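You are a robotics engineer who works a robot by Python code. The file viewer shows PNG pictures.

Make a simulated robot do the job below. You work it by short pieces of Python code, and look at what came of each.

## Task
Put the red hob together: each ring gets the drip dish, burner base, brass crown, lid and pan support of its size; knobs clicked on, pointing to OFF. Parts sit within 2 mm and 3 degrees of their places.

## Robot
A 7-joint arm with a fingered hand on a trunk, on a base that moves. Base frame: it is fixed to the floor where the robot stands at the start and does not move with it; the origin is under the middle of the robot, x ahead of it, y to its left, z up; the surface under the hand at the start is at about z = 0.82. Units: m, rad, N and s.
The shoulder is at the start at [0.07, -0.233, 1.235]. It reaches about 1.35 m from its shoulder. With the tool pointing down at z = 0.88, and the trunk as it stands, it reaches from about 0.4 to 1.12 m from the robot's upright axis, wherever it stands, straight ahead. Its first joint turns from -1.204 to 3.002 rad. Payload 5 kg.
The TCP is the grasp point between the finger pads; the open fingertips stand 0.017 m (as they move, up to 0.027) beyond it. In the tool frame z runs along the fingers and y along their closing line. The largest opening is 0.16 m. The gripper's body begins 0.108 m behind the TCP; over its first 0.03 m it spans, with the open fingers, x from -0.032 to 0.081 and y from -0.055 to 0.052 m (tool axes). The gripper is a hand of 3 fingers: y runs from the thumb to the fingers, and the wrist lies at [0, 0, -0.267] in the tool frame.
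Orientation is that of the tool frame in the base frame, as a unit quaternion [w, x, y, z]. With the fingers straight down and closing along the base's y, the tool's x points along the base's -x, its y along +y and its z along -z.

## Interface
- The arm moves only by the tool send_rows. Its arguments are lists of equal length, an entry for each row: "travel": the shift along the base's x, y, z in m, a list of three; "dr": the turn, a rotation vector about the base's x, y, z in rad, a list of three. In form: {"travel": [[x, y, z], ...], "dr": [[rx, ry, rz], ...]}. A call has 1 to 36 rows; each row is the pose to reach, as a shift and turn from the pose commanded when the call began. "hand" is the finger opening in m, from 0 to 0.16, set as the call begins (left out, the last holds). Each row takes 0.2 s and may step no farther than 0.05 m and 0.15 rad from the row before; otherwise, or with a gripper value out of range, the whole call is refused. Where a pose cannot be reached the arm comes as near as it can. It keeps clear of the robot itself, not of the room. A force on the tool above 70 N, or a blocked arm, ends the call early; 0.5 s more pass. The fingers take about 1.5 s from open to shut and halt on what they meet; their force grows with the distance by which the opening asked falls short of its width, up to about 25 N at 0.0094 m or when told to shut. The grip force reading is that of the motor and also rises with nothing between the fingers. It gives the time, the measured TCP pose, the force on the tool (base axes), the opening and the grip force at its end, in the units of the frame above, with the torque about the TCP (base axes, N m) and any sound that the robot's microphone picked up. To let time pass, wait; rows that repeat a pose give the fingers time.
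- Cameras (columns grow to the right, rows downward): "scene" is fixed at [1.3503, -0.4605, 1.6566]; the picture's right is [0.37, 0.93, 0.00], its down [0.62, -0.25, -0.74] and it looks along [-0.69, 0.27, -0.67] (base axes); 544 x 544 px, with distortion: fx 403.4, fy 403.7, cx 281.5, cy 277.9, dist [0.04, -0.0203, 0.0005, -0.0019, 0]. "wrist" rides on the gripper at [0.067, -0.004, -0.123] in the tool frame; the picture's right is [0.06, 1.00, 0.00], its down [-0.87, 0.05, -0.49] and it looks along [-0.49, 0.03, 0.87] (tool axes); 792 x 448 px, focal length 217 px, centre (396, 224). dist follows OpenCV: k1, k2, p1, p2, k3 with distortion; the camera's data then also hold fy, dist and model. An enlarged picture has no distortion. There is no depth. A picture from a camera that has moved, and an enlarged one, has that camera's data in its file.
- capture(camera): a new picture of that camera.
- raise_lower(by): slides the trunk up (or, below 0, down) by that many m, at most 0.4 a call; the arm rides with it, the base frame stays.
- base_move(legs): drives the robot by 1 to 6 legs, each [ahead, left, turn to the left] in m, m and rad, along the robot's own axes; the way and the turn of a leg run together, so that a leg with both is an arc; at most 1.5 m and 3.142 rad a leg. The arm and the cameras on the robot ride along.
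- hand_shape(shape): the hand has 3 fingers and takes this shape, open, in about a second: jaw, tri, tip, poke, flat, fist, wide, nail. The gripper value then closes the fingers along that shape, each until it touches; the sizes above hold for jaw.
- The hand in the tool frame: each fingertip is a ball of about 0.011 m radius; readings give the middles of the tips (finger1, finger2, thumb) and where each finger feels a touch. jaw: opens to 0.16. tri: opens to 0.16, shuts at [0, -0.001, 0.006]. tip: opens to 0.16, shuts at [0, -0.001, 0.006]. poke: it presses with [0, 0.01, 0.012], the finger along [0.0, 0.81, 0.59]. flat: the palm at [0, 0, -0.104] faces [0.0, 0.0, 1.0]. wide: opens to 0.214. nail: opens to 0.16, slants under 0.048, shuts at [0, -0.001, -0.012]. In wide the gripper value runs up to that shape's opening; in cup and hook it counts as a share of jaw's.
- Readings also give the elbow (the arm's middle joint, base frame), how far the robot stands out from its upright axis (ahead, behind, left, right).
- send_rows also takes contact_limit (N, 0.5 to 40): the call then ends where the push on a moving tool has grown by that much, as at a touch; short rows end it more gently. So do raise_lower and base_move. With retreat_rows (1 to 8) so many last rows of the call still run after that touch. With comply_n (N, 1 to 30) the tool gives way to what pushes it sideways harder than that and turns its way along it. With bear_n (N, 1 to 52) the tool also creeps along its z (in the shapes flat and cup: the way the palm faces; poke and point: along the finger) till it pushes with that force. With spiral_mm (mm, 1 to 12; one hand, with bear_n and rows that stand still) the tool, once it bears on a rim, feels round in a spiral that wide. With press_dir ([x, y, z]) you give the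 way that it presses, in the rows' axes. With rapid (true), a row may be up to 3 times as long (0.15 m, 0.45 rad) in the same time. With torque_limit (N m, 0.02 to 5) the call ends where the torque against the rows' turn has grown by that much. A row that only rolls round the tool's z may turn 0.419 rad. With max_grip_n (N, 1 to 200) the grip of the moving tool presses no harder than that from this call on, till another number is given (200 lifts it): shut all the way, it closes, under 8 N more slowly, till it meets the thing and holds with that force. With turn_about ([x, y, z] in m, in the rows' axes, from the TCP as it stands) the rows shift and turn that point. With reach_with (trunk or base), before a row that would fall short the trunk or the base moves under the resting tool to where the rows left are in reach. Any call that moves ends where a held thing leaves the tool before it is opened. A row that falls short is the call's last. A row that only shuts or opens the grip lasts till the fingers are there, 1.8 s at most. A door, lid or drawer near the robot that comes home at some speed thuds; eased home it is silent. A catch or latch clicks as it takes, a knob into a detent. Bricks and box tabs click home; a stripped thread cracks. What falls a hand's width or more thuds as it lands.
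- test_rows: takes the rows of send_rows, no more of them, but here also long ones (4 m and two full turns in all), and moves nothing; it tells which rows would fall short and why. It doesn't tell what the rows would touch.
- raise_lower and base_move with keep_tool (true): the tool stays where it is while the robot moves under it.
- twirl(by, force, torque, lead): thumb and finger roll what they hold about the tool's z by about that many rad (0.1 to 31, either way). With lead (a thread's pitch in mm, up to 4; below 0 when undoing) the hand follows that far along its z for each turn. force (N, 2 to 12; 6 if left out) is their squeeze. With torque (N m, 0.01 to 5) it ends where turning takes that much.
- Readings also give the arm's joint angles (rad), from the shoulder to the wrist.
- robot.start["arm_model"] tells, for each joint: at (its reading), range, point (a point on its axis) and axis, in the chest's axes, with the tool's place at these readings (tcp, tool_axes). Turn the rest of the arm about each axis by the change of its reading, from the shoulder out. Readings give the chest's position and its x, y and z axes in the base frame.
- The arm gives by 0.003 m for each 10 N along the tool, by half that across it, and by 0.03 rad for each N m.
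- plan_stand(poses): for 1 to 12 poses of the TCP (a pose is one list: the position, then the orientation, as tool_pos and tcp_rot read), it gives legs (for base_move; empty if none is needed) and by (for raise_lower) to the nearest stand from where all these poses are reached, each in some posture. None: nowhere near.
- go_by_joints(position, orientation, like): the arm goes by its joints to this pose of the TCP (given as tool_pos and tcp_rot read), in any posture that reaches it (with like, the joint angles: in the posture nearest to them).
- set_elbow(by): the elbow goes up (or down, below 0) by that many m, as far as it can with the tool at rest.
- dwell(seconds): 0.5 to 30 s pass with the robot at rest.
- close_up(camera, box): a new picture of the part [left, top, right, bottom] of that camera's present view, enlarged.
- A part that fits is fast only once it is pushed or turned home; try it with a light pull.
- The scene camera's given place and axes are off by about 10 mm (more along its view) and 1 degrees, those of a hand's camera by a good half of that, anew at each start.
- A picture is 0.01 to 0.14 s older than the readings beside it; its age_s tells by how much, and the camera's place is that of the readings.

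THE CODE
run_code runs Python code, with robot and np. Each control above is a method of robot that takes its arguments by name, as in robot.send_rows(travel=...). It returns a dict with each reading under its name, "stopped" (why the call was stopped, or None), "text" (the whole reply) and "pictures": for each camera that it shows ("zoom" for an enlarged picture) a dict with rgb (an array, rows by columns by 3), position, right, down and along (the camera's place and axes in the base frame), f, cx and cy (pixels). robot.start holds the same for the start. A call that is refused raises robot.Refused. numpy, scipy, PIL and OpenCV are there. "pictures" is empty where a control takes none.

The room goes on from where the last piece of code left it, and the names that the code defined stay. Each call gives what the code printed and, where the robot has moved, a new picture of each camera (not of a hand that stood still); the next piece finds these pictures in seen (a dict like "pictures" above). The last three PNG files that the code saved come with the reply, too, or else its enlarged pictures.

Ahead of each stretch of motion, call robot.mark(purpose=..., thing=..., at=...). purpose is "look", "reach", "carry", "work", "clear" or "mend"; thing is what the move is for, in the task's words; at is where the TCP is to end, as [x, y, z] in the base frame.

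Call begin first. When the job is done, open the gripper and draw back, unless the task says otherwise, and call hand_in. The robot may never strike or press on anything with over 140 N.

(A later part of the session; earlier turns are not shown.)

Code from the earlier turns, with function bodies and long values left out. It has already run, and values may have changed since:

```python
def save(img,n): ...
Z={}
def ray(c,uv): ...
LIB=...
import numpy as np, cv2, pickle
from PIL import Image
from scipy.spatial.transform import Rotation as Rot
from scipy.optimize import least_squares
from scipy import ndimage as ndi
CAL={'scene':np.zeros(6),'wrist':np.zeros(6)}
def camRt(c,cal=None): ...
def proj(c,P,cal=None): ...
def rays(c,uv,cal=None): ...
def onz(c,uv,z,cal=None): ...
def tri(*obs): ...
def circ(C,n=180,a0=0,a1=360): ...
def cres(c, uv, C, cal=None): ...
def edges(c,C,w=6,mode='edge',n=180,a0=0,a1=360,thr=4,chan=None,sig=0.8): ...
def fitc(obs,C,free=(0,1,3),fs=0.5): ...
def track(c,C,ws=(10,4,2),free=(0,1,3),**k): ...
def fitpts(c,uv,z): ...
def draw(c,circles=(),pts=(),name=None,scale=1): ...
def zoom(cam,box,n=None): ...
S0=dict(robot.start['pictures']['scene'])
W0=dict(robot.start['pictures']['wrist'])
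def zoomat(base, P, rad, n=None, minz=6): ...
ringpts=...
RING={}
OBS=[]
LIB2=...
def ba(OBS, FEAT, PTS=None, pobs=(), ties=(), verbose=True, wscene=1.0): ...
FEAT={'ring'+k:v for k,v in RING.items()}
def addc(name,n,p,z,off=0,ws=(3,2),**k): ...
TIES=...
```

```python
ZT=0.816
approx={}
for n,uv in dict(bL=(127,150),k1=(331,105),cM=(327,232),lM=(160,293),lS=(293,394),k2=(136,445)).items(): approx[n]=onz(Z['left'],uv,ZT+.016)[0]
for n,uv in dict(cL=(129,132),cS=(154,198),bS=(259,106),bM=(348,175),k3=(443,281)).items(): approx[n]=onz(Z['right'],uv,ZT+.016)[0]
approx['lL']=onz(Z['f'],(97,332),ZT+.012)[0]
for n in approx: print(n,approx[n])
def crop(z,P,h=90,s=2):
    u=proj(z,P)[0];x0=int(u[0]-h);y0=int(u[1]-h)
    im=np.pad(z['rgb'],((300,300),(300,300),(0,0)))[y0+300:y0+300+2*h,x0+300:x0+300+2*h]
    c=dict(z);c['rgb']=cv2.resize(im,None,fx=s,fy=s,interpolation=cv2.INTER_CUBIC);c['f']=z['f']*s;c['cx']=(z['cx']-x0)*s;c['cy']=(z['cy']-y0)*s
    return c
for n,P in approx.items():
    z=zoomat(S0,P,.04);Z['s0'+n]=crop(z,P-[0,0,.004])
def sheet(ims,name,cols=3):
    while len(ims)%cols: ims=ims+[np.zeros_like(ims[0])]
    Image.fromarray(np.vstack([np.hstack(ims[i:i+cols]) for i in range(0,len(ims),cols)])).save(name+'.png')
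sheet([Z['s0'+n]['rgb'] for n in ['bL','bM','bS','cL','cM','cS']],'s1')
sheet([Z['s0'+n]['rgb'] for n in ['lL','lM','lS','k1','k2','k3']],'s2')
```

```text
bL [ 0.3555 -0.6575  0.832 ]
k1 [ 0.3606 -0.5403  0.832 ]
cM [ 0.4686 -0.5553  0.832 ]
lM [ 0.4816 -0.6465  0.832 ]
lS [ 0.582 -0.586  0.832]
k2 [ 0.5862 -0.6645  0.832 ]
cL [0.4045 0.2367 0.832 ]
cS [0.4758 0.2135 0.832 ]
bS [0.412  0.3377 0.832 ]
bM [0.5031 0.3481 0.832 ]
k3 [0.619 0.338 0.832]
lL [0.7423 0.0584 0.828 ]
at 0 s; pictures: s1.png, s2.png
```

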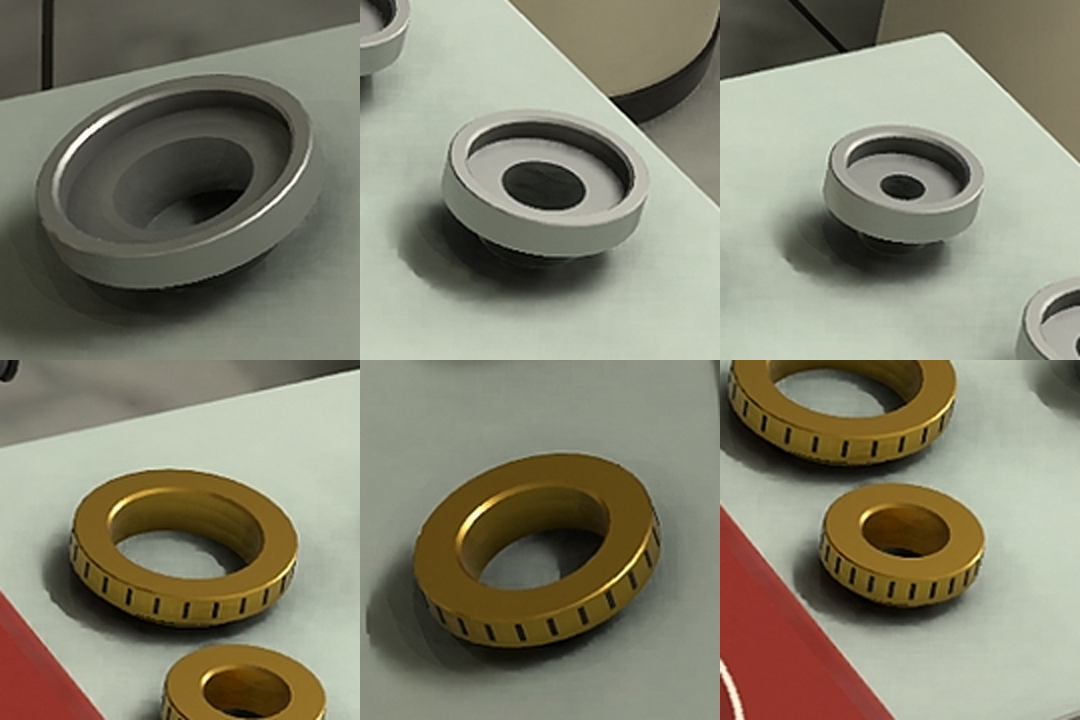

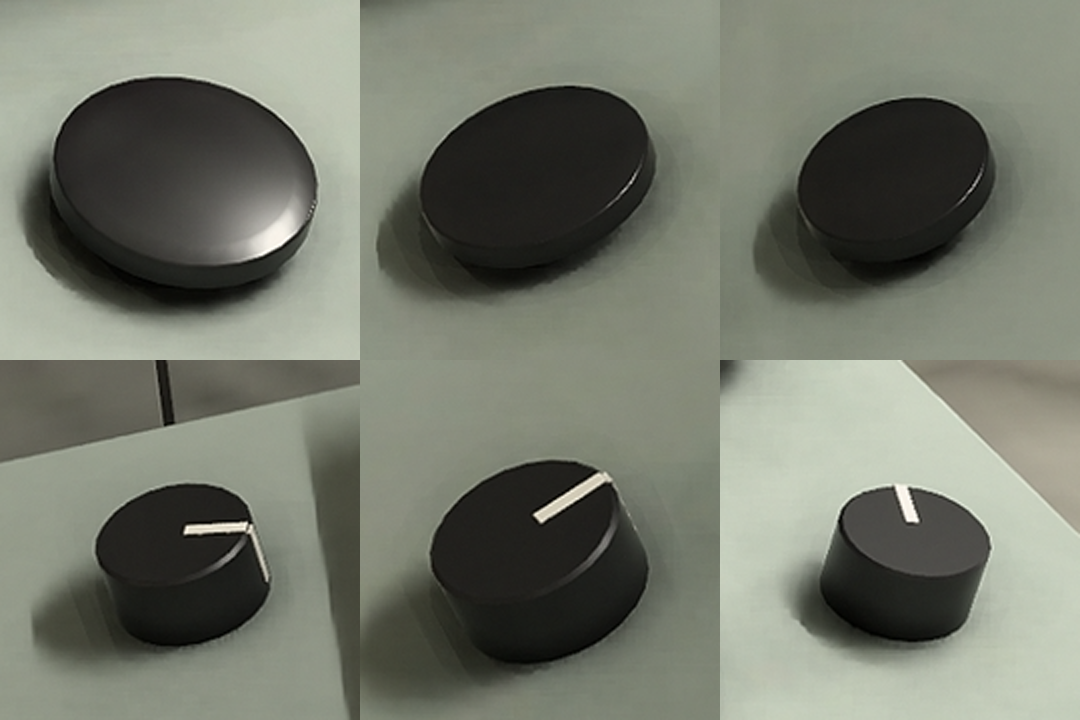

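```python
PART={}
def pf(n,p,z,off=(0,0),im=None,ws=(4,2),**k):
    c=Z[im or 's0'+n];p=np.array(p,float)-off
    C=fitpts(c,p,z);C,uv,e=track(c,C,ws=ws,**k);print(n,C,len(uv),round(e,2));return C
PART['bL']=pf('bL',[(37,195),(215,74),(315,135),(130,256)],ZT+.022)
PART['bM']=pf('bM',[(447,160),(530,110),(651,178),(565,226)],ZT+.022,(360,0))
PART['bS']=pf('bS',[(828,165),(895,124),(985,175),(912,211)],ZT+.022,(720,0))
PART['cL']=pf('cL',[(72,525),(170,469),(298,548),(200,600)],ZT+.014,(0,360))
PART['cM']=pf('cM',[(413,560),(560,453),(657,510),(505,621)],ZT+.014,(360,360))
PART['cS']=pf('cS',[(823,525),(895,483),(986,538),(915,580)],ZT+.014,(720,360))
PART['lL']=pf('lL',[(54,160),(165,77),(317,185),(215,266)],ZT+.012)
PART['lM']=pf('lM',[(420,190),(565,86),(648,140),(500,247)],ZT+.012,(360,0))
PART['lS']=pf('lS',[(797,185),(920,97),(990,150),(865,241)],ZT+.012,(720,0))
PART['k1']=pf('k1',[(96,548),(188,484),(251,525),(155,587)],ZT+.022,(0,360))
PART['k2']=pf('k2',[(430,555),(550,460),(619,510),(500,604)],ZT+.022,(360,360))
PART['k3']=pf('k3',[(838,522),(905,485),(991,540),(925,578)],ZT+.022,(720,360))
ims=[]
for n,uv,im in [('pS',(420,208),'d'),('pL',(376,255),'e'),('pM',(362,340),'f')]:
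    P=onz(Z[im],uv,ZT+.005)[0];print(n,P);approx[n]=P
    zs=zoomat(S0,P+[0,0,.015],.1,'s0'+n);zw=zoomat(W0,P+[0,0,.015],.1,'w0'+n)
    Image.fromarray(np.hstack([zs['rgb'],np.pad(zw['rgb'],((0,96),(0,0),(0,0)))])).save(n+'.png')
```

```text
bL [ 0.361  -0.6564  0.838   0.032 ] 153 0.18
bM [0.5084 0.3445 0.838  0.0267] 165 0.37
bS [0.4191 0.3325 0.838  0.0221] 137 0.17
cL [0.4032 0.2386 0.83   0.0314] 143 0.22
cM [ 0.4687 -0.5565  0.83    0.027 ] 145 0.19
cS [0.475  0.2149 0.83   0.022 ] 131 0.2
lL [0.7423 0.0585 0.828  0.0294] 149 0.29
lM [ 0.4761 -0.6475  0.828   0.0248] 125 0.18
lS [ 0.5779 -0.5873  0.828   0.0198] 122 0.17
k1 [ 0.3698 -0.5408  0.838   0.0189] 145 0.23
k2 [ 0.5917 -0.6648  0.838   0.0189] 131 0.2
k3 [0.6257 0.3343 0.838  0.0179] 138 0.17
pS [ 0.7408 -0.4728  0.821 ]
pL [ 0.7594 -0.1289  0.821 ]
pM [0.8084 0.2207 0.821 ]
at 0 s; pictures: pS.png, pL.png, pM.png
```

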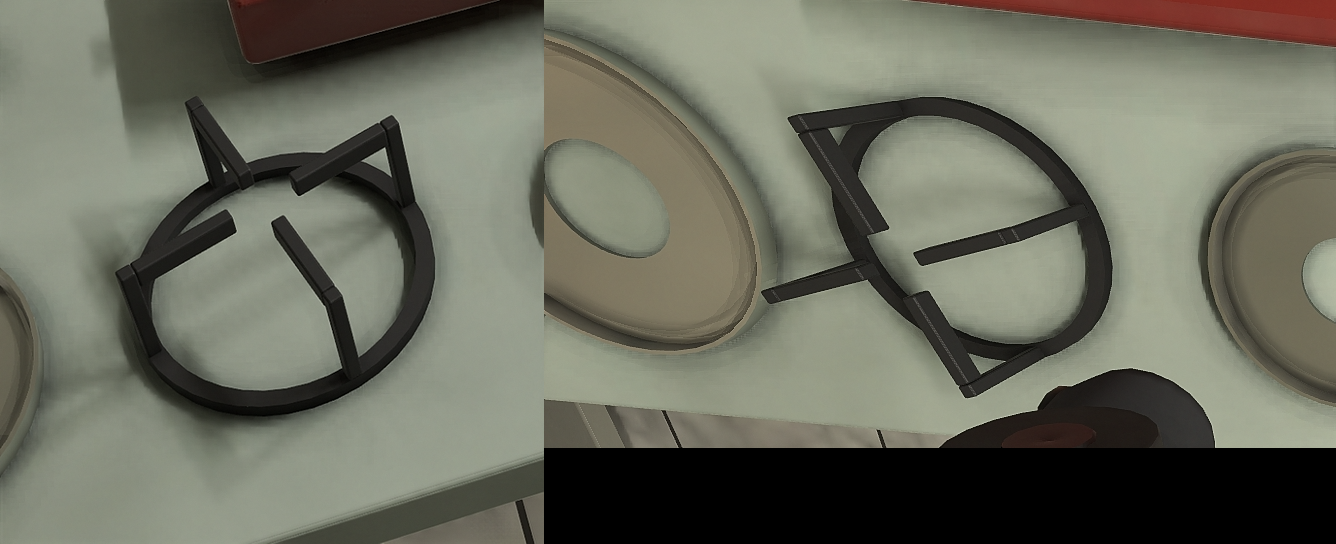

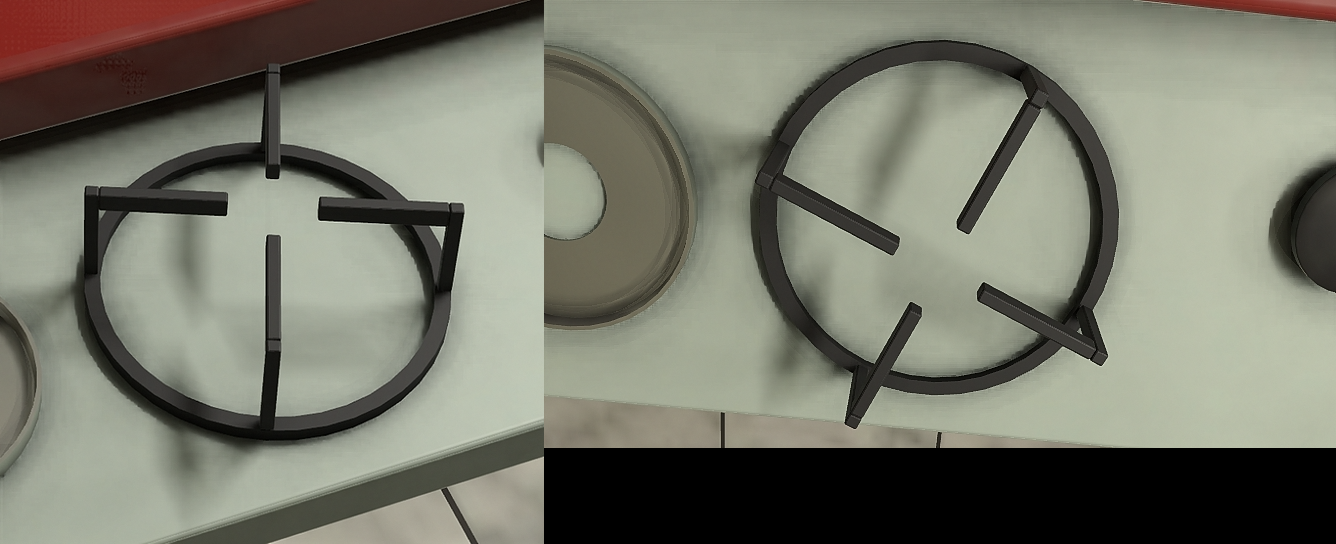

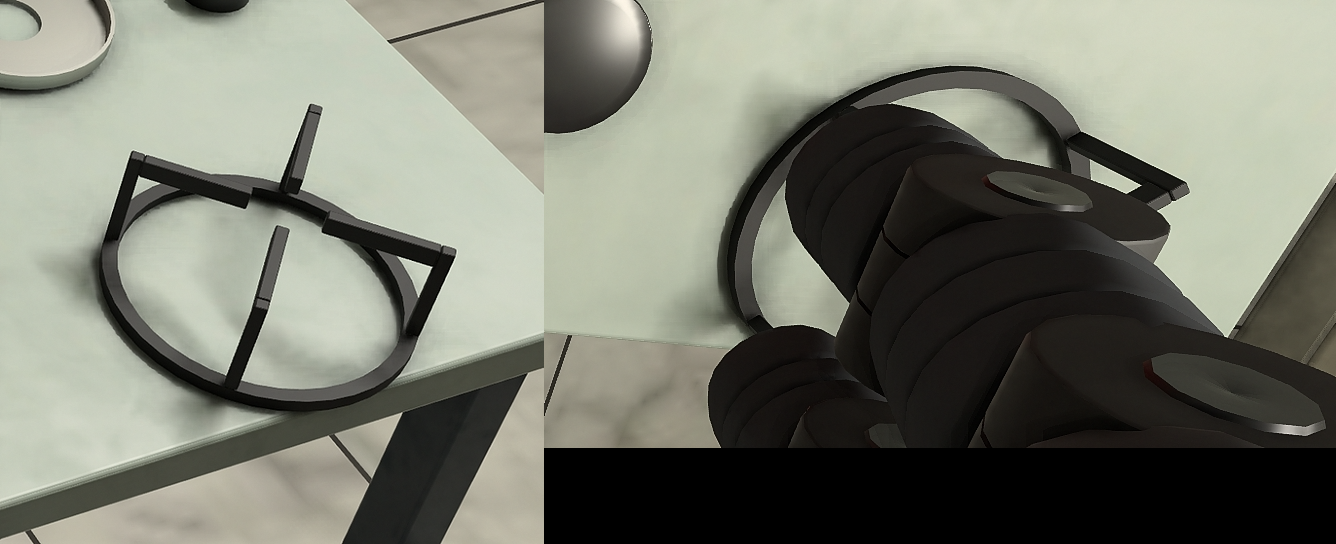

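```python
for n,im,p,off in [('pS','s0pS',[(305,152),(434,255),(255,404),(160,235)],0),('pS','w0pS',[(925,97),(1112,265),(1020,358),(850,135)],544),
  ('pL','s0pL',[(230,145),(451,295),(300,429),(84,285)],0),('pL','w0pL',[(940,41),(1119,215),(945,394),(758,215)],544),
  ('pM','s0pM',[(210,175),(102,255),(310,399),(420,315)],0)]:
    PART[n]=pf(n,p,ZT+.006,(off,0),im,ws=(3,2))
for n,im,p,off in [('pSin','w0pS',[(925,115),(1088,255),(1020,344),(857,175)],544),('pLin','w0pL',[(940,60),(1099,215),(945,376),(777,215)],544),('pMin','s0pM',[(118,260),(310,389),(405,315),(205,187)],0)]:
    pf(n,p,ZT+.006,(off,0),im,ws=(3,2))
POST={}
for n,prs in dict(pL=[((273,68),(1039,98)),((92,190),(765,179)),((457,207),(1101,359)),((274,343),(852,422))],pS=[((193,102),(796,121)),((390,121),(1010,236)),((124,271),(768,295)),((333,296),(969,391))]).items():
    L=[]
    for a,b in prs:
        p,e=tri((Z['s0'+n],a),(Z['w0'+n],np.array(b)-[544,0]));print(n,p,e);L.append(p)
    POST[n]=np.array(L);m=POST[n].mean(0);print(m,np.hypot(*(POST[n]-m)[:,:2].T),np.degrees(np.arctan2(*(POST[n]-m)[:,1::-1].T)))
n='pM';POST[n]=onz(Z['s0pM'],[(136,156),(315,108),(449,251),(263,302)],POST['pL'][:,2].mean());m=POST[n].mean(0);print(m,np.hypot(*(POST[n]-m)[:,:2].T),np.degrees(np.arctan2(*(POST[n]-m)[:,1::-1].T)))
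# hob corners, table corners, stems
for n,uv in dict(hobFL=(45,402),hobNL=(7,226),hobNR=(428,139),hobFR=(537,273)).items(): print(n,onz(Z['mid'],uv,.875))
print(onz(Z['right'],(209,352),.875),onz(Z['right'],(275,50),ZT),onz(Z['left'],(41,125),ZT),onz(Z['d'],(10,490),ZT))
for n,im,b,t,tick in [('M','a',(154,147),(153,126),(167,182)),('S','b',(132,165),(131,144),(150,198)),('L','c',(138,116),(138,96),(158,147))]:
    print(n,onz(Z[im],b,.8753),onz(Z[im],t,.8753+.012),onz(Z[im],tick,.8753))
```

```text
pS [ 0.7387 -0.471   0.822   0.0602] 119 0.15
pS [ 0.7369 -0.4661  0.822   0.0594] 96 0.17
pL [ 0.7573 -0.1284  0.822   0.0802] 141 0.14
pL [ 0.757  -0.1288  0.822   0.0805] 133 0.29
pM [0.8093 0.2205 0.822  0.0703] 133 0.14
pSin [ 0.7375 -0.4692  0.822   0.0513] 71 0.84
pLin [ 0.7561 -0.1288  0.822   0.072 ] 130 0.27
pMin [0.8093 0.2205 0.822  0.0632] 143 0.1
pL [ 0.6874 -0.0955  0.8747] [0.0001, 0.0001]
pL [ 0.7237 -0.1978  0.8748] [0.0, 0.0]
pL [ 0.7905 -0.0585  0.8754] [0.0003, 0.0003]
pL [ 0.8266 -0.1617  0.8763] [0.0003, 0.0003]
[ 0.7571 -0.1284  0.8753] [0.077  0.0771 0.0775 0.0771] [ 154.7187 -115.6146   64.45    -25.5963]
pS [ 0.6827 -0.4874  0.8745] [0.0, 0.0]
pS [ 0.7224 -0.4157  0.8752] [0.0, 0.0]
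pS [ 0.7539 -0.5261  0.8751] [0.0001, 0.0001]
pS [ 0.7935 -0.4548  0.8739] [0.0001, 0.0001]
[ 0.7381 -0.471   0.8747] [0.0578 0.0575 0.0574 0.0577] [-163.5363  105.8894  -74.0212   16.3061]
[0.8091 0.2203 0.8753] [0.0676 0.0672 0.0675 0.0661] [-137.275   132.1704   41.8024  -47.6859]
hobFL [[ 0.6369 -0.4614  0.875 ]]
hobNL [[ 0.3228 -0.4502  0.875 ]]
hobNR [[0.3514 0.1452 0.875 ]]
hobFR [[0.6565 0.1335 0.875 ]]
[[0.6592 0.1315 0.875 ]] [[0.3369 0.4046 0.816 ]] [[ 0.2931 -0.7093  0.816 ]] [[ 0.8379 -0.7306  0.816 ]]
M [[ 0.3733 -0.3394  0.8753]] [[ 0.3737 -0.3383  0.8873]] [[ 0.3995 -0.3398  0.8753]]
S [[ 0.3804 -0.1591  0.8753]] [[ 0.3802 -0.159   0.8873]] [[ 0.4068 -0.1596  0.8753]]
L [[0.3876 0.0316 0.8753]] [[0.3878 0.0309 0.8873]] [[0.4138 0.0298 0.8753]]
at 0 s; pictures: none, as the robot has not moved
```

```python
LIB3=r'''
R0=np.diag([-1.,1.,-1.])
def Rz(a): return Rot.from_euler('z',a,degrees=True).as_matrix()
def toolR(psi): return Rz(psi)@R0
def q2R(q): return Rot.from_quat([q[1],q[2],q[3],q[0]]).as_matrix()
def R2q(R): q=Rot.from_matrix(R).as_quat();return [q[3],q[0],q[1],q[2]]
def yawof(R): return np.degrees(np.arctan2(-R[1,0],-R[0,0]))
def smoothpath(pts,rad=0.05):
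    pts=[np.array(p,float) for p in pts];out=[pts[0]]
    for i in range(1,len(pts)-1):
        a,b,c=pts[i-1],pts[i],pts[i+1];la,lc=np.linalg.norm(b-a),np.linalg.norm(c-b)
        ra=min(rad,la*(0.5 if i>1 else 0.75));rc=min(rad,lc*(0.5 if i<len(pts)-2 else 0.9))
        p0=b+(a-b)/la*ra;p2=b+(c-b)/lc*rc
        for t in np.linspace(0,1,20): out.append((1-t)**2*p0+2*t*(1-t)*b+t*t*p2)
    out.append(pts[-1]);out=np.array(out)
    s=np.r_[0,np.cumsum(np.linalg.norm(np.diff(out,axis=0),axis=1))]
    return out,s
def plan(p0,pts,dpsi=0,tilt=None,vmax=0.045,acc=0.012,rad=0.06,turn=(0,1),wmax=0.135):
    out,s=smoothpath([p0]+list(pts),rad);L=max(s[-1],1e-9)
    u=np.linspace(0,L,600);tilt=np.zeros(3) if tilt is None else np.array(tilt)
    fr=lambda x:(lambda t:0.5*t+0.5*t*t*(3-2*t))(np.clip((x/L-turn[0])/(turn[1]-turn[0]),0,1))
    ang=np.hypot(np.radians(dpsi),np.linalg.norm(tilt));du=u[1]-u[0]
    dw=np.gradient(fr(u),du)*ang
    v=np.minimum(vmax,wmax/np.maximum(dw,1e-9));v[0]=v[-1]=min(0.002,v[0])
    for i in range(1,len(v)): v[i]=min(v[i],np.sqrt(v[i-1]**2+2*acc*du))
    for i in range(len(v)-2,-1,-1): v[i]=min(v[i],np.sqrt(v[i+1]**2+2*acc*du))
    T=np.r_[0,np.cumsum(du/((v[1:]+v[:-1])/2))];n=max(1,int(np.ceil(T[-1]-0.05)))
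    x=np.interp(np.arange(1,n+1)/n*T[-1],T,u)
    tr=np.c_[[np.interp(x,s,out[:,k]) for k in range(3)]].T-p0
    dr=[(Rot.from_rotvec(tilt*f)*Rot.from_euler('z',dpsi*f,degrees=True)).as_rotvec() for f in fr(x)]
    return tr,np.array(dr)
'''
open('lib3.py','w').write(LIB3);exec(LIB3)
st=robot.start;print(st['tool_pos'],st['tcp_rot'],st['fingertips'])
p0=np.array(st['tool_pos'])
def test(p,psi,p0=p0,psi0=0):
    r=robot.test_rows(travel=[(np.array(p)-p0).tolist()],dr=[[0,0,np.radians(psi-psi0)]]);return r
for n,p,psi in [('dA',(.751,-.299,.84),-50),('dL',(.732,-.639,.84),-40),('dB',(.6075,.22,.84),60),('dB',(.6075,.22,.84),-60),('rM',(.526,-.345,.9),-40),('rL',(.541,.025,.9),0),('rS',(.533,-.165,.9),0),
  ('bL',(.361,-.656,.845),-40),('k1',(.37,-.541,.845),60),('cL',(.403,.239,.84),45),('bS',(.419,.333,.845),45),('k3',(.626,.334,.845),150),('sL',(.388,.031,.9),0),('sS',(.38,-.159,.9),0),('sM',(.373,-.339,.9),0),('pM',(.81,.22,.88),42)]:
    print(n,psi,test(p,psi)['text'])
```

```text
[0.681, -0.1329, 1.156] [-0.001, 0.0, 1.0, 0.001] [[0.0148, 0.0901, 0.0068], [-0.0158, 0.0901, 0.0074], [0.0002, -0.092, 0.0047]]
dA -50 every row is in reach
fingertips at the last pose, as now bent (base frame): [[0.809, -0.228, 0.835], [0.829, -0.251, 0.835], [0.68, -0.356, 0.837]]
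dL -40 every row is in reach
fingertips at the last pose, as now bent (base frame): [[0.778, -0.559, 0.835], [0.801, -0.578, 0.835], [0.672, -0.708, 0.837]]
dB 60 every row is in reach
fingertips at the last pose, as now bent (base frame): [[0.521, 0.254, 0.835], [0.536, 0.28, 0.835], [0.686, 0.176, 0.837]]
dB -60 every row is in reach
fingertips at the last pose, as now bent (base frame): [[0.677, 0.28, 0.835], [0.692, 0.254, 0.835], [0.527, 0.176, 0.837]]
rM -40 every row is in reach
fingertips at the last pose, as now bent (base frame): [[0.572, -0.265, 0.895], [0.595, -0.284, 0.895], [0.466, -0.414, 0.897]]
rL 0 every row is in reach
fingertips at the last pose, as now bent (base frame): [[0.525, 0.117, 0.895], [0.555, 0.117, 0.895], [0.54, -0.065, 0.897]]
rS 0 every row is in reach
fingertips at the last pose, as now bent (base frame): [[0.517, -0.073, 0.895], [0.547, -0.073, 0.895], [0.532, -0.255, 0.897]]
bL -40 would fall short: row 1 (row 1: joint 3, 5 at its end (1 is at the shoulder); short by 0.239 m and 0.244 rad; another posture of the arm reaches the last pose; with reach_with the robot looks for a place from which the rows are in reach)
fingertips at the last pose, as now bent (base frame): [[0.407, -0.576, 0.84], [0.43, -0.595, 0.84], [0.301, -0.725, 0.842]]
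k1 60 would fall short: row 1 (row 1: joint 3, 5 at its end (1 is at the shoulder); short by 0.116 m and 0.209 rad; another posture of the arm reaches the last pose; with reach_with the robot looks for a place from which the rows are in reach)
fingertips at the last pose, as now bent (base frame): [[0.284, -0.507, 0.84], [0.299, -0.481, 0.84], [0.449, -0.585, 0.842]]
cL 45 every row is in reach
fingertips at the last pose, as now bent (base frame): [[0.328, 0.294, 0.835], [0.349, 0.315, 0.835], [0.467, 0.176, 0.837]]
bS 45 every row is in reach
fingertips at the last pose, as now bent (base frame): [[0.344, 0.388, 0.84], [0.365, 0.409, 0.84], [0.483, 0.27, 0.842]]
k3 150 every row is in reach
fingertips at the last pose, as now bent (base frame): [[0.593, 0.25, 0.84], [0.567, 0.265, 0.84], [0.671, 0.415, 0.842]]
sL 0 every row is in reach
fingertips at the last pose, as now bent (base frame): [[0.372, 0.123, 0.895], [0.402, 0.123, 0.895], [0.387, -0.059, 0.897]]
sS 0 would fall short: row 1 (row 1: joint 3, 4 at its end (1 is at the shoulder); short by 0.1 m and 0.052 rad; the last pose is in reach with the trunk moved by 0.2 m; with reach_with the robot looks for a place from which the rows are in reach)
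fingertips at the last pose, as now bent (base frame): [[0.364, -0.067, 0.895], [0.394, -0.067, 0.895], [0.379, -0.249, 0.897]]
sM 0 would fall short: row 1 (row 1: joint 3, 4 at its end (1 is at the shoulder); short by 0.148 m and 0.017 rad; the last pose is in reach with the trunk moved by 0.2 m; with reach_with the robot looks for a place from which the rows are in reach)
fingertips at the last pose, as now bent (base frame): [[0.357, -0.247, 0.895], [0.387, -0.247, 0.895], [0.372, -0.429, 0.897]]
pM 42 every row is in reach
fingertips at the last pose, as now bent (base frame): [[0.738, 0.279, 0.875], [0.76, 0.299, 0.875], [0.871, 0.153, 0.877]]
at 0 s; pictures: scene, wrist
```

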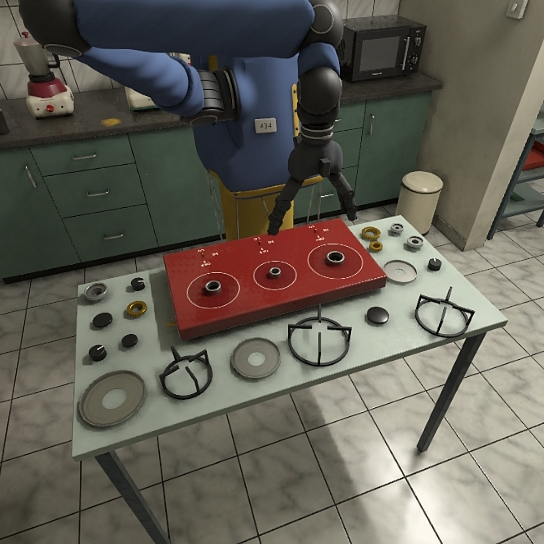

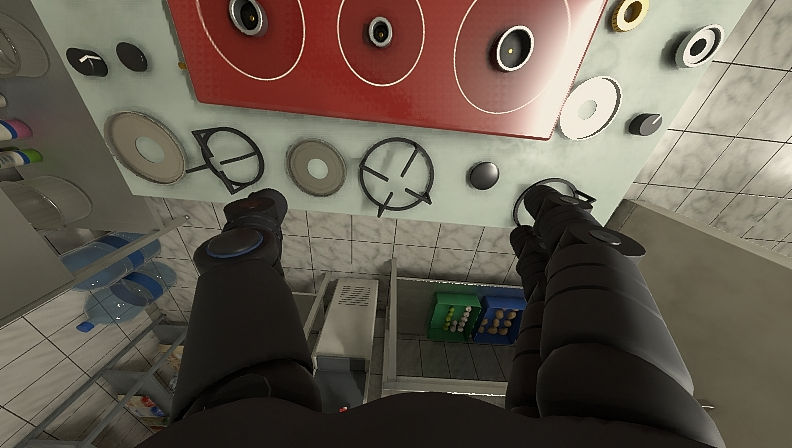

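```python
AM=robot.start['arm_model'];q0=np.array(AM['at']);lim=np.array(AM['range']);PT=np.array(AM['point']);AX=np.array(AM['axis']);AX/=np.linalg.norm(AX,axis=1)[:,None]
TA=np.array(AM['tool_axes']).T;U,_,V=np.linalg.svd(TA);TA=U@V
def fk(q):
    R=np.eye(3);t=np.zeros(3);pts=[];axs=[]
    for i in range(7):
        pts.append(R@PT[i]+t);axs.append(R@AX[i])
        Ri=Rot.from_rotvec(AX[i]*(q[i]-q0[i])).as_matrix();t=R@(PT[i]-Ri@PT[i])+t;R=R@Ri
    return R@np.array(AM['tcp'])+t,R@TA,np.array(pts),np.array(axs)
def ik(p,R,q,chest,it=120):
    q=q.copy();mid=lim.mean(1);half=(lim[:,1]-lim[:,0])/2
    for k in range(it):
        pp,RR,pts,axs=fk(q);e=np.r_[p-chest-pp,Rot.from_matrix(R@RR.T).as_rotvec()]
        J=np.vstack([np.cross(axs,pp-pts).T,axs.T]);Jp=J.T@np.linalg.inv(J@J.T+1e-4*np.eye(6))
        x=(q-mid)/half;g=-0.15*x**7/half
        dq=Jp@e+(np.eye(7)-Jp@J)@g;dq*=min(1,0.2/abs(dq).max());q=np.clip(q+dq,lim[:,0],lim[:,1])
    return q,np.linalg.norm(e),fk(q)[2][3]+chest
POSES=[('dA',(.751,-.299,.84),-50),('dL',(.732,-.639,.84),-40),('dB',(.6075,.22,.84),60),('rM',(.526,-.345,.9),-40),('rL',(.541,.025,.9),0),
  ('bL',(.361,-.656,.845),-40),('k1',(.37,-.541,.845),60),('cL',(.403,.239,.84),45),('k3',(.626,.334,.845),150),('sL',(.388,.031,.9),0),('sS',(.38,-.159,.9),0),('sM',(.373,-.339,.9),0),('pM',(.81,.22,.88),42)]
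ch0=np.array(robot.start['chest position'])
for dx,dz in [(0,0.2),(0,.3),(-.12,0),(-.12,.1),(-.12,.2),(-.18,0),(-.18,.1)]:
    out=[]
    for n,p,psi in POSES:
        q,e,el=ik(np.array(p),toolR(psi),q0,ch0+[dx,0,dz],it=80)
        m=np.minimum(q-lim[:,0],lim[:,1]-q);out.append('%s:%s j%d %.2f'%(n,'ok' if e<2e-3 else 'NO',m.argmin()+1,m.min()))
    print(dx,dz,out)
r=robot.plan_stand(poses=[list(p)+R2q(toolR(psi)) for n,p,psi in POSES if n!='rL']);print(r['text'])
```

```text
0 0.2 ['dA:ok j5 0.35', 'dL:ok j5 0.36', 'dB:ok j2 0.33', 'rM:ok j5 0.28', 'rL:ok j5 0.37', 'bL:ok j4 0.45', 'k1:ok j4 0.29', 'cL:ok j2 0.21', 'k3:ok j2 0.15', 'sL:ok j4 0.19', 'sS:ok j4 0.02', 'sM:ok j4 0.02', 'pM:ok j2 0.27']
0 0.3 ['dA:ok j5 0.41', 'dL:ok j5 0.47', 'dB:ok j5 0.34', 'rM:ok j5 0.37', 'rL:ok j5 0.36', 'bL:ok j4 0.58', 'k1:ok j4 0.43', 'cL:ok j2 0.24', 'k3:ok j2 0.14', 'sL:ok j5 0.33', 'sS:ok j4 0.18', 'sM:ok j4 0.18', 'pM:ok j2 0.24']
-0.12 0 ['dA:ok j5 0.28', 'dL:ok j5 0.21', 'dB:ok j2 0.33', 'rM:ok j5 0.22', 'rL:ok j5 0.38', 'bL:NO j5 0.00', 'k1:ok j5 0.00', 'cL:ok j2 0.29', 'k3:ok j2 0.12', 'sL:ok j4 0.24', 'sS:ok j4 0.08', 'sM:ok j4 0.08', 'pM:ok j2 0.13']
-0.12 0.1 ['dA:ok j5 0.31', 'dL:ok j5 0.28', 'dB:ok j2 0.33', 'rM:ok j5 0.26', 'rL:ok j5 0.37', 'bL:ok j5 0.18', 'k1:ok j5 0.18', 'cL:ok j2 0.28', 'k3:ok j2 0.11', 'sL:ok j4 0.30', 'sS:ok j4 0.13', 'sM:ok j4 0.14', 'pM:ok j2 0.12']
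-0.12 0.2 ['dA:ok j5 0.35', 'dL:ok j5 0.35', 'dB:ok j2 0.32', 'rM:ok j5 0.31', 'rL:ok j5 0.37', 'bL:ok j5 0.40', 'k1:ok j5 0.37', 'cL:ok j2 0.28', 'k3:ok j2 0.10', 'sL:ok j5 0.36', 'sS:ok j4 0.24', 'sM:ok j4 0.24', 'pM:ok j2 0.05']
-0.18 0 ['dA:ok j5 0.28', 'dL:ok j5 0.21', 'dB:ok j2 0.30', 'rM:ok j5 0.24', 'rL:ok j5 0.37', 'bL:NO j5 0.00', 'k1:ok j5 0.07', 'cL:ok j2 0.31', 'k3:ok j2 0.07', 'sL:ok j4 0.36', 'sS:ok j4 0.21', 'sM:ok j5 0.20', 'pM:NO j2 0.00']
-0.18 0.1 ['dA:ok j5 0.31', 'dL:ok j5 0.27', 'dB:ok j2 0.30', 'rM:ok j5 0.27', 'rL:ok j5 0.37', 'bL:ok j5 0.19', 'k1:ok j5 0.21', 'cL:ok j2 0.30', 'k3:ok j2 0.06', 'sL:ok j5 0.38', 'sS:ok j4 0.26', 'sM:ok j5 0.24', 'pM:NO j2 0.00']
legs: []
by: 0.2
at 0 s; pictures: scene, wrist
```

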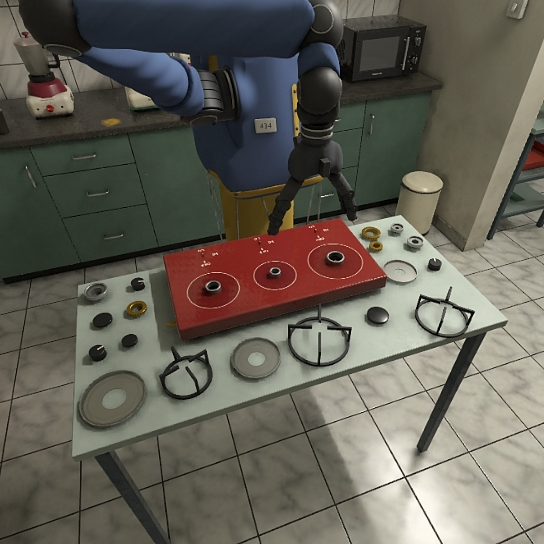

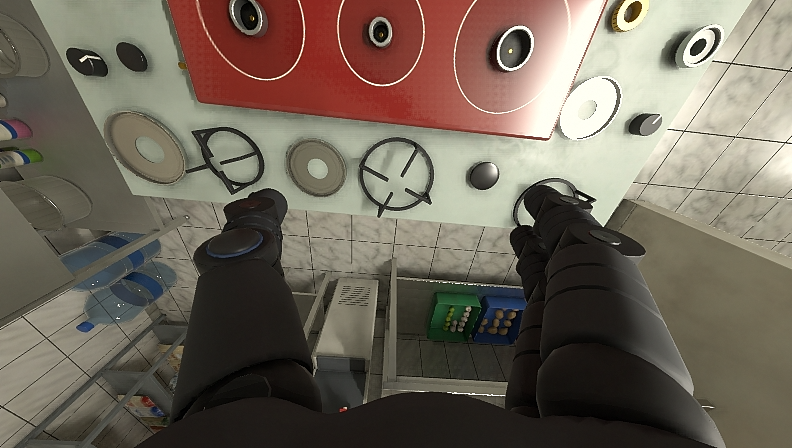

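```python
LIB4=r'''
ST={}
def upd(r,show=True):
    ST['r']=r;ST['p']=np.array(r['tool_pos'],float);ST['R']=q2R(r['tcp_rot']);ST['tips']=np.array(r['fingertips']);ST['w']=r['gripper_width']
    if show:
        psi=yawof(ST['R']);tl=Rot.from_matrix(ST['R']@toolR(psi).T).as_rotvec()
        print('t',r['t'],'p',ST['p'],'psi %.1f'%psi,'tilt',np.round(np.degrees(tl[:2]),2),'F',r['force'],'T',r['torque'],'w',r['gripper_width'],'ff',r['finger_force'],'stop:',r['stopped'])
        print('   tips',r['fingertips'],'q',r['joint angles'])
        ex={k:v for k,v in r.items() if k not in ('stopped','text','t','tool_pos','tcp_rot','force','torque','gripper_width','finger_force','shape','fingertips','joint angles','elbow','trunk travel left (down, up)','robot x, y, heading','stands out','chest position','chest axes','pictures')}
        if ex: print('   ',ex)
    return r
def send(tr,dr=None,**k):
    tr=np.atleast_2d(np.array(tr,float));dr=np.zeros_like(tr) if dr is None else np.atleast_2d(dr)
    return upd(robot.send_rows(travel=tr.tolist(),dr=dr.tolist(),**k))
def go(pts,psi=None,hand=None,check=True,level=True,Rt=None,vmax=0.045,acc=0.012,rad=0.06,turn=(0,1),dry=False,**k):
    p0=ST['p'];ps0=yawof(ST['R']);ps0=ST['psi']+((ps0-ST['psi']+180)%360-180)
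    dpsi=0 if psi is None else psi-ps0
    tilt=Rot.from_matrix((toolR(ps0+dpsi) if Rt is None else Rt)@(Rz(dpsi)@ST['R']).T).as_rotvec() if level else None
    tr,dr=plan(p0,np.atleast_2d(pts),dpsi,tilt,vmax,acc,rad,turn)
    assert len(tr)<=36,len(tr)
    if check:
        t=robot.test_rows(travel=tr.tolist(),dr=dr.tolist())['text']
        if dry: print(len(tr),t);return
        assert 'every row is in reach' in t,t
    if hand is not None: k['hand']=hand
    r=send(tr,dr,**k);ST['psi']=ps0+dpsi;return r
def cap(cam='wrist'):
    r=robot.capture(camera=cam);c=dict(r['pictures'][cam]);c['kind']=cam;return c
'''
open('lib4.py','w').write(LIB4);exec(LIB4)
upd(robot.start);ST['psi']=0
robot.mark(purpose='reach',thing='medium drip dish',at=[0.751,-0.299,0.905])
r=upd(robot.raise_lower(by=0.29,keep_tool=True));print(r['text'])
r=go([(0.751,-0.299,0.97),(0.751,-0.299,0.905)],psi=-50,hand=0.142,turn=(0,.85));print(r['text'])
```

```text
t 0.0 p [ 0.681  -0.1329  1.156 ] psi 0.0 tilt [0.11 0.11] F [-0.4, 0.2, -0.3] T [0.04, -0.01, 0.0] w 0.1598 ff 0.0 stop: None
   tips [[0.0148, 0.0901, 0.0068], [-0.0158, 0.0901, 0.0074], [0.0002, -0.092, 0.0047]] q [2.232, 0.572, -1.861, 1.932, -1.461, 0.538, 1.307]
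    {'arm_model': {'at': [2.23228, 0.57264, -1.86104, 1.93173, -1.46102, 0.53826, 1.30708], 'range': [[-1.15192, 2.96706], [-0.40143, 2.56563], [-2.56563, 2.56563], [0.03491, 2.51327], [-1.46608, 1.46608], [-2.00713, 2.00713], [-3.00197, 3.00197]], 'point': [[0.0648, -0.141, 0.0013], [0.0648, -0.229, 0.0016], [0.1761, -0.32, 0.0894], [0.458, -0.502, 0.2977], [0.6223, -0.1097, 0.2761], [0.6696, -0.1228, 0.1956], [0.67, -0.1231, 0.1406]], 'axis': [[0.0, -1.0, 0.0034], [0.6177, -0.0027, -0.7864], [0.6609, -0.5402, 0.5209], [-0.4698, 0.2435, 0.8485], [0.825, -0.2209, 0.5202], [0.2608, 0.9654, -0.0036], [0.0076, -0.0057, -1.0]], 'slides': [False, False, False, False, False, False, False], 'tcp': [0.6716, -0.1243, -0.0711], 'tool_axes': [[-1.0, 0.0, -0.0076], [0.0001, 1.0, -0.0057], [0.0076, -0.0057, -1.0]]}}
t 4.8 p [ 0.6813 -0.1333  1.1555] psi 0.0 tilt [0.11 0.11] F [0.3, 0.9, -0.8] T [0.03, -0.01, 0.05] w 0.1598 ff 0.1 stop: None
   tips [[0.0148, 0.0901, 0.0068], [-0.0158, 0.0901, 0.0074], [0.0002, -0.092, 0.0047]] q [1.885, 0.574, -2.012, 2.011, -1.222, 0.124, 1.4]
t: 4.8
tool_pos: [0.6813, -0.1333, 1.1555]
tcp_rot: [-0.001, 0.0, 1.0, 0.001]
force: [0.3, 0.9, -0.8]
torque: [0.03, -0.01, 0.05]
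gripper_width: 0.1598
finger_force: 0.1
shape: jaw
fingertips: [[0.0148, 0.0901, 0.0068], [-0.0158, 0.0901, 0.0074], [0.0002, -0.092, 0.0047]]
joint angles: [1.885, 0.574, -2.012, 2.011, -1.222, 0.124, 1.4]
elbow: [0.5423, -0.5098, 1.6611]
trunk travel left (down, up): [-0.915, 0.025]
robot x, y, heading: [0.003, 0.0028, 0.002]
stands out: [0.733, 0.28, 0.28, 0.607]
chest position: [0.0077, -0.0061, 1.5223]
chest axes: [[1.0, 0.0, -0.0047], [0.0, 1.0, 0.0035], [0.0047, -0.0035, 1.0]]
t 8.2 p [ 0.749  -0.2957  0.9081] psi -49.8 tilt [-0.21  0.1 ] F [-0.1, 0.0, 0.7] T [0.0, -0.02, 0.01] w 0.1411 ff 0.1 stop: None
   tips [[0.0149, 0.0806, 0.0056], [-0.0157, 0.08, 0.0058], [0.0003, -0.0833, 0.005]] q [1.553, 0.705, -2.112, 1.663, -1.026, -0.072, 1.817]
    {"joints allow a turn about the tool's z of": [1.222, -4.887]}
t: 8.2
tool_pos: [0.749, -0.2957, 0.9081]
tcp_rot: [0.0, 0.421, 0.907, -0.002]
force: [-0.1, 0.0, 0.7]
torque: [0.0, -0.02, 0.01]
gripper_width: 0.1411
finger_force: 0.1
shape: jaw
fingertips: [[0.0149, 0.0806, 0.0056], [-0.0157, 0.08, 0.0058], [0.0003, -0.0833, 0.005]]
joint angles: [1.553, 0.705, -2.112, 1.663, -1.026, -0.072, 1.817]
elbow: [0.5185, -0.5751, 1.4962]
joints allow a turn about the tool's z of: [1.222, -4.887]
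trunk travel left (down, up): [-0.915, 0.025]
robot x, y, heading: [0.003, 0.0028, 0.002]
stands out: [0.841, 0.28, 0.28, 0.679]
chest position: [0.0065, -0.0069, 1.5248]
chest axes: [[1.0, 0.0001, -0.0047], [0.0, 1.0, 0.0043], [0.0047, -0.0043, 1.0]]
at 8 s; pictures: scene, wrist
```

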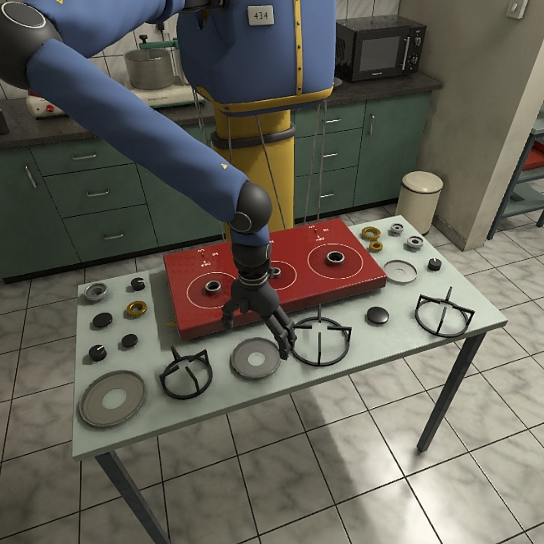

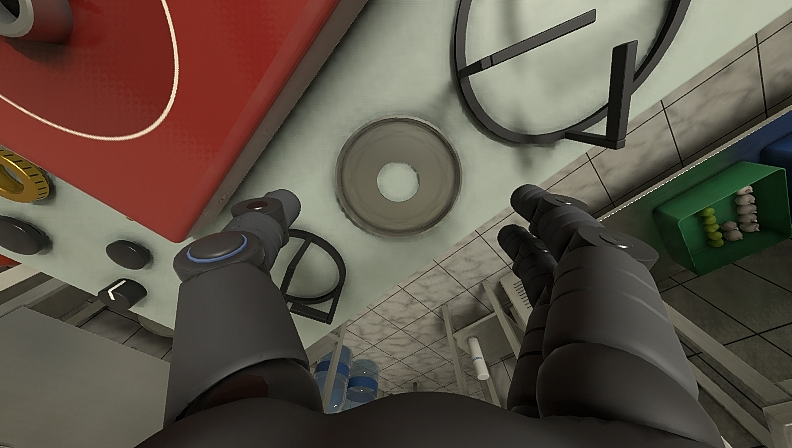

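```python
r=robot.capture(camera='wrist');print(r['text']);W1=dict(r['pictures']['wrist']);W1['kind']='wrist'
print({a:b for a,b in W1.items() if a!='rgb'});print({a:b for a,b in seen['wrist'].items() if a!='rgb'})
MP=W0['position']
z=zoomat(W1,FEAT['dArim'],.075,'w1dA')
for n in ['dAhole','dArim']:
    C,uv,e=track(z,FEAT[n],ws=(25,8,3,2));print(n,C,len(uv),e);FEAT[n+'_t']=C
draw(z,[FEAT['dArim'],FEAT['dAhole'],FEAT['dArim_t'],FEAT['dAhole_t']],name='t1')
z=zoom('wrist',[0,0,280,158],'w1M')
C,uv,e=track(z,FEAT['ringM'],ws=(40,10,3),mode='ridge',chan=[0,.5,.5],thr=15);print(C,len(uv),e)
draw(z,[FEAT['ringM']],[uv],name='t2')
```

```text
taken
{'position': array([ 0.7046, -0.2474,  1.0311]), 'right': array([ 0.7237,  0.6901, -0.0034]), 'down': array([ 0.6008, -0.6276,  0.495 ]), 'along': array([ 0.3395, -0.3603, -0.8689]), 'f': 217.1, 'cx': 396.0, 'cy': 224.0, 'age_s': 0.029, 'kind': 'wrist'}
{'position': array([ 0.7046, -0.2474,  1.0311]), 'right': array([ 0.7237,  0.6901, -0.0034]), 'down': array([ 0.6008, -0.6276,  0.495 ]), 'along': array([ 0.3395, -0.3603, -0.8689]), 'f': 217.1, 'cx': 396.0, 'cy': 224.0, 'age_s': 0.029}
dAhole [ 0.7539 -0.3002  0.8177  0.0208] 135 0.41672670877948004
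dArim [ 0.7538 -0.3008  0.8259  0.0614] 110 0.4025871542724168
[ 0.5279 -0.3463  0.8753  0.0719] 41 0.20739077694240038
at 8 s; pictures: t1.png, t2.png
```

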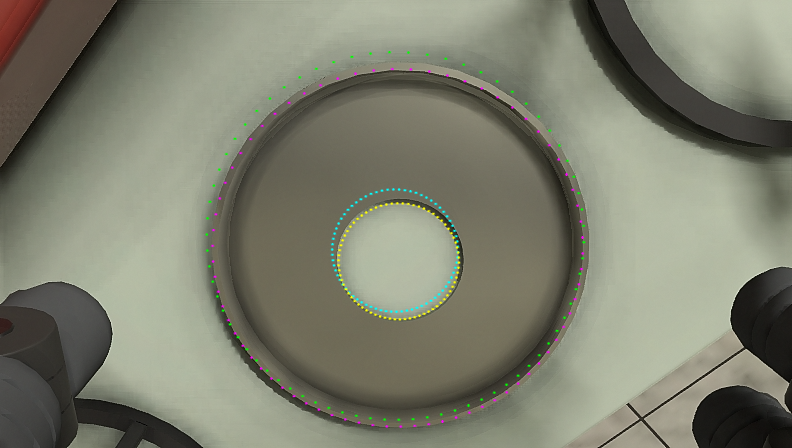

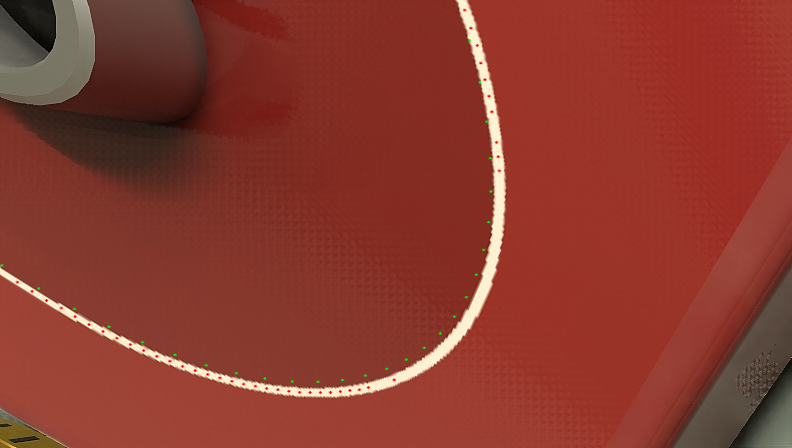

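```python
addc('dAhole','w1dA',[(337,260),(400,199),(463,258),(400,320)],.8177)
addc('dArim','w1dA',[(212,245),(398,62),(589,240),(400,429)],.8259)
def ridge(c,name,ws=(20,8,5),**k):
    C=FEAT[name].copy()
    for w in ws:
        uv=edges(c,C,w,mode='ridge',chan=[0,.5,.5],thr=15,sig=max(1,c['f']*0.0006/np.linalg.norm(c['position']-C[:3])),n=240,**k)
        if len(uv)<10: return None
        C,res=fitc([(c,uv)],C,(0,1),fs=1.5)
    return uv[abs(res)<3],C
uv,C=ridge(Z['w1M'],'ringM');print(len(uv),C);OBS.append(('ringM',Z['w1M'],uv));draw(Z['w1M'],[],[uv],name='t2')
z=zoom('wrist',[440,0,700,160],'w1pL');draw(z,[],[proj(z,POST['pL'])],name='t1')
z=zoom('wrist',[90,210,350,340],'w1pS');draw(z,[],[proj(z,POST['pS'])],name='t3')
```

```text
dAhole w1dA [ 0.7537 -0.2994  0.8177  0.0215] 158 0.22
dArim w1dA [ 0.754  -0.2997  0.8259  0.0624] 151 0.19
92 [ 0.5286 -0.3466  0.8753  0.0713]
at 8 s; pictures: t2.png, t1.png, t3.png
```

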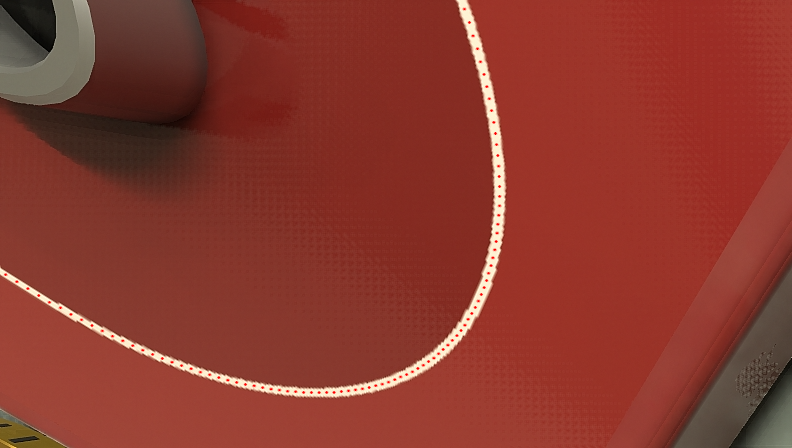

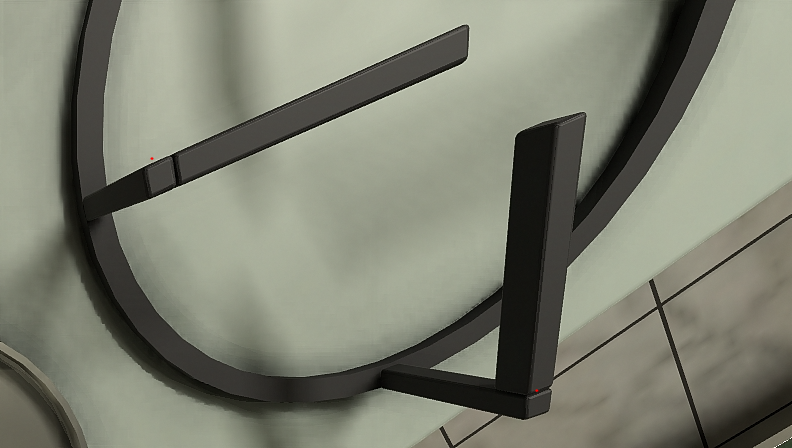

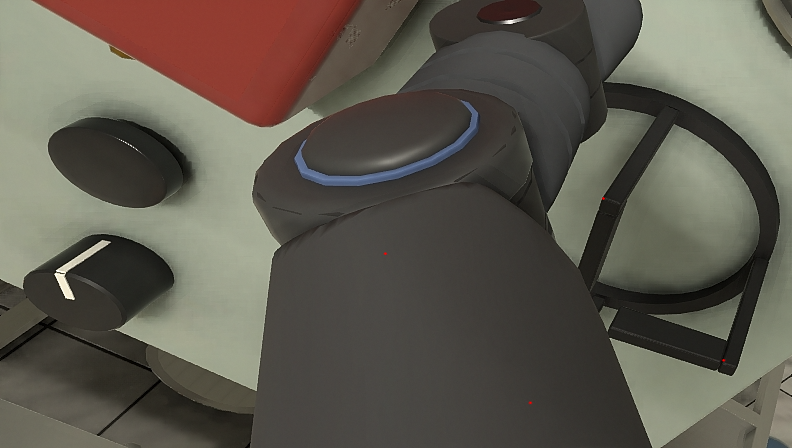

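```python
PTS={};POBS=[]
for n,prs in dict(pL=[((273,68),(1039,98)),((92,190),(765,179)),((457,207),(1101,359)),((274,343),(852,422))],pS=[((193,102),(796,121)),((390,121),(1010,236)),((124,271),(768,295)),((333,296),(969,391))]).items():
    for i,(a,b) in enumerate(prs):
        PTS[n+str(i)]=POST[n][i].copy();POBS+=[(n+str(i),Z['s0'+n],np.array(a,float)),(n+str(i),Z['w0'+n],np.array(b,float)-[544,0])]
POBS+=[('pL1',Z['w1pL'],np.array([161,176.])),('pL3',Z['w1pL'],np.array([539,404.5])),('pS1',Z['w1pS'],np.array([611,206.])),('pS3',Z['w1pS'],np.array([727,368.5]))]
ba(OBS,FEAT,PTS,POBS,TIES)
```

```text
cal {'scene': array([-0.0001, -0.    ,  0.0039, -0.008 , -0.008 ,  0.0041]), 'wrist': array([-0.0043, -0.0002, -0.001 ,  0.0034, -0.0059, -0.0035])}
sd [0.0047 0.0038 0.0034 0.0008 0.0042 0.0038 0.0006 0.0025 0.0043 0.001  0.0028 0.005 ]
colL [0.5409 0.021  0.8925 0.0253] [0.77, 0.75]
colM [ 0.5275 -0.348   0.8924  0.0208] [0.29, 0.19]
colS [ 0.5343 -0.1685  0.8925  0.0157] [0.55, 0.53]
dAhole [ 0.7503 -0.3012  0.8205  0.0214] [0.6, 0.51, 0.39]
dArim [ 0.7506 -0.3015  0.8287  0.0617] [0.3, 0.29, 0.25]
dBhole [0.6068 0.2143 0.8206 0.0167] [0.3, 0.23]
dBrim [0.6069 0.2144 0.8285 0.0517] [1.84, 0.58]
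dLhole [ 0.7331 -0.6399  0.8206  0.0267] [0.16, 0.14]
dLrim [ 0.7332 -0.6399  0.8287  0.0716] [0.19, 0.28]
ringL [0.5409 0.0206 0.8778 0.0809] [0.11, 0.09]
ringM [ 0.5274 -0.3481  0.8777  0.071 ] [0.21, 0.19, 0.26]
ringS [ 0.5339 -0.1687  0.8777  0.061 ] [0.08, 0.1]
pL0 [ 0.6871 -0.0994  0.8771] [[-0.1, 0.0], [0.1, 0.0]]
pL1 [ 0.7239 -0.2014  0.8774] [[0.1, 0.5], [-0.5, 1.2], [-0.3, -0.7]]
pL2 [ 0.7896 -0.0623  0.8778] [[0.7, -0.2], [-0.7, -0.3]]
pL3 [ 0.8259 -0.1653  0.8782] [[-1.5, 1.2], [-0.2, -0.1], [0.6, -0.5]]
pS0 [ 0.6833 -0.4893  0.877 ] [[-0.2, -0.1], [0.1, 0.1]]
pS1 [ 0.7227 -0.4178  0.8773] [[0.4, 0.7], [0.7, -0.1], [-0.9, 0.5]]
pS2 [ 0.7543 -0.5278  0.8776] [[-0.2, -0.1], [0.2, 0.1]]
pS3 [ 0.7935 -0.4568  0.8766] [[-0.3, -0.4], [-0.8, -0.0], [1.0, -0.4]]
at 8 s; pictures: none, as the robot has not moved
```

```python
robot.mark(purpose='reach',thing='medium drip dish',at=[0.7505,-0.3014,0.836])
r=go([(0.7505,-0.3014,0.846)],acc=0.006)
print(seen['wrist']['position'])
```

```text
t 9.8 p [ 0.7506 -0.3023  0.8462] psi -50.0 tilt [0.15 0.06] F [0.1, 0.6, -0.7] T [0.0, 0.02, -0.04] w 0.1411 ff 0.0 stop: None
   tips [[0.0149, 0.0806, 0.0056], [-0.0157, 0.08, 0.0058], [0.0003, -0.0833, 0.005]] q [1.477, 0.682, -2.131, 1.583, -0.951, -0.084, 1.768]
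    {"joints allow a turn about the tool's z of": [1.396, -4.887]}
[ 0.7046 -0.2474  1.0311]
at 10 s; pictures: scene, wrist
```

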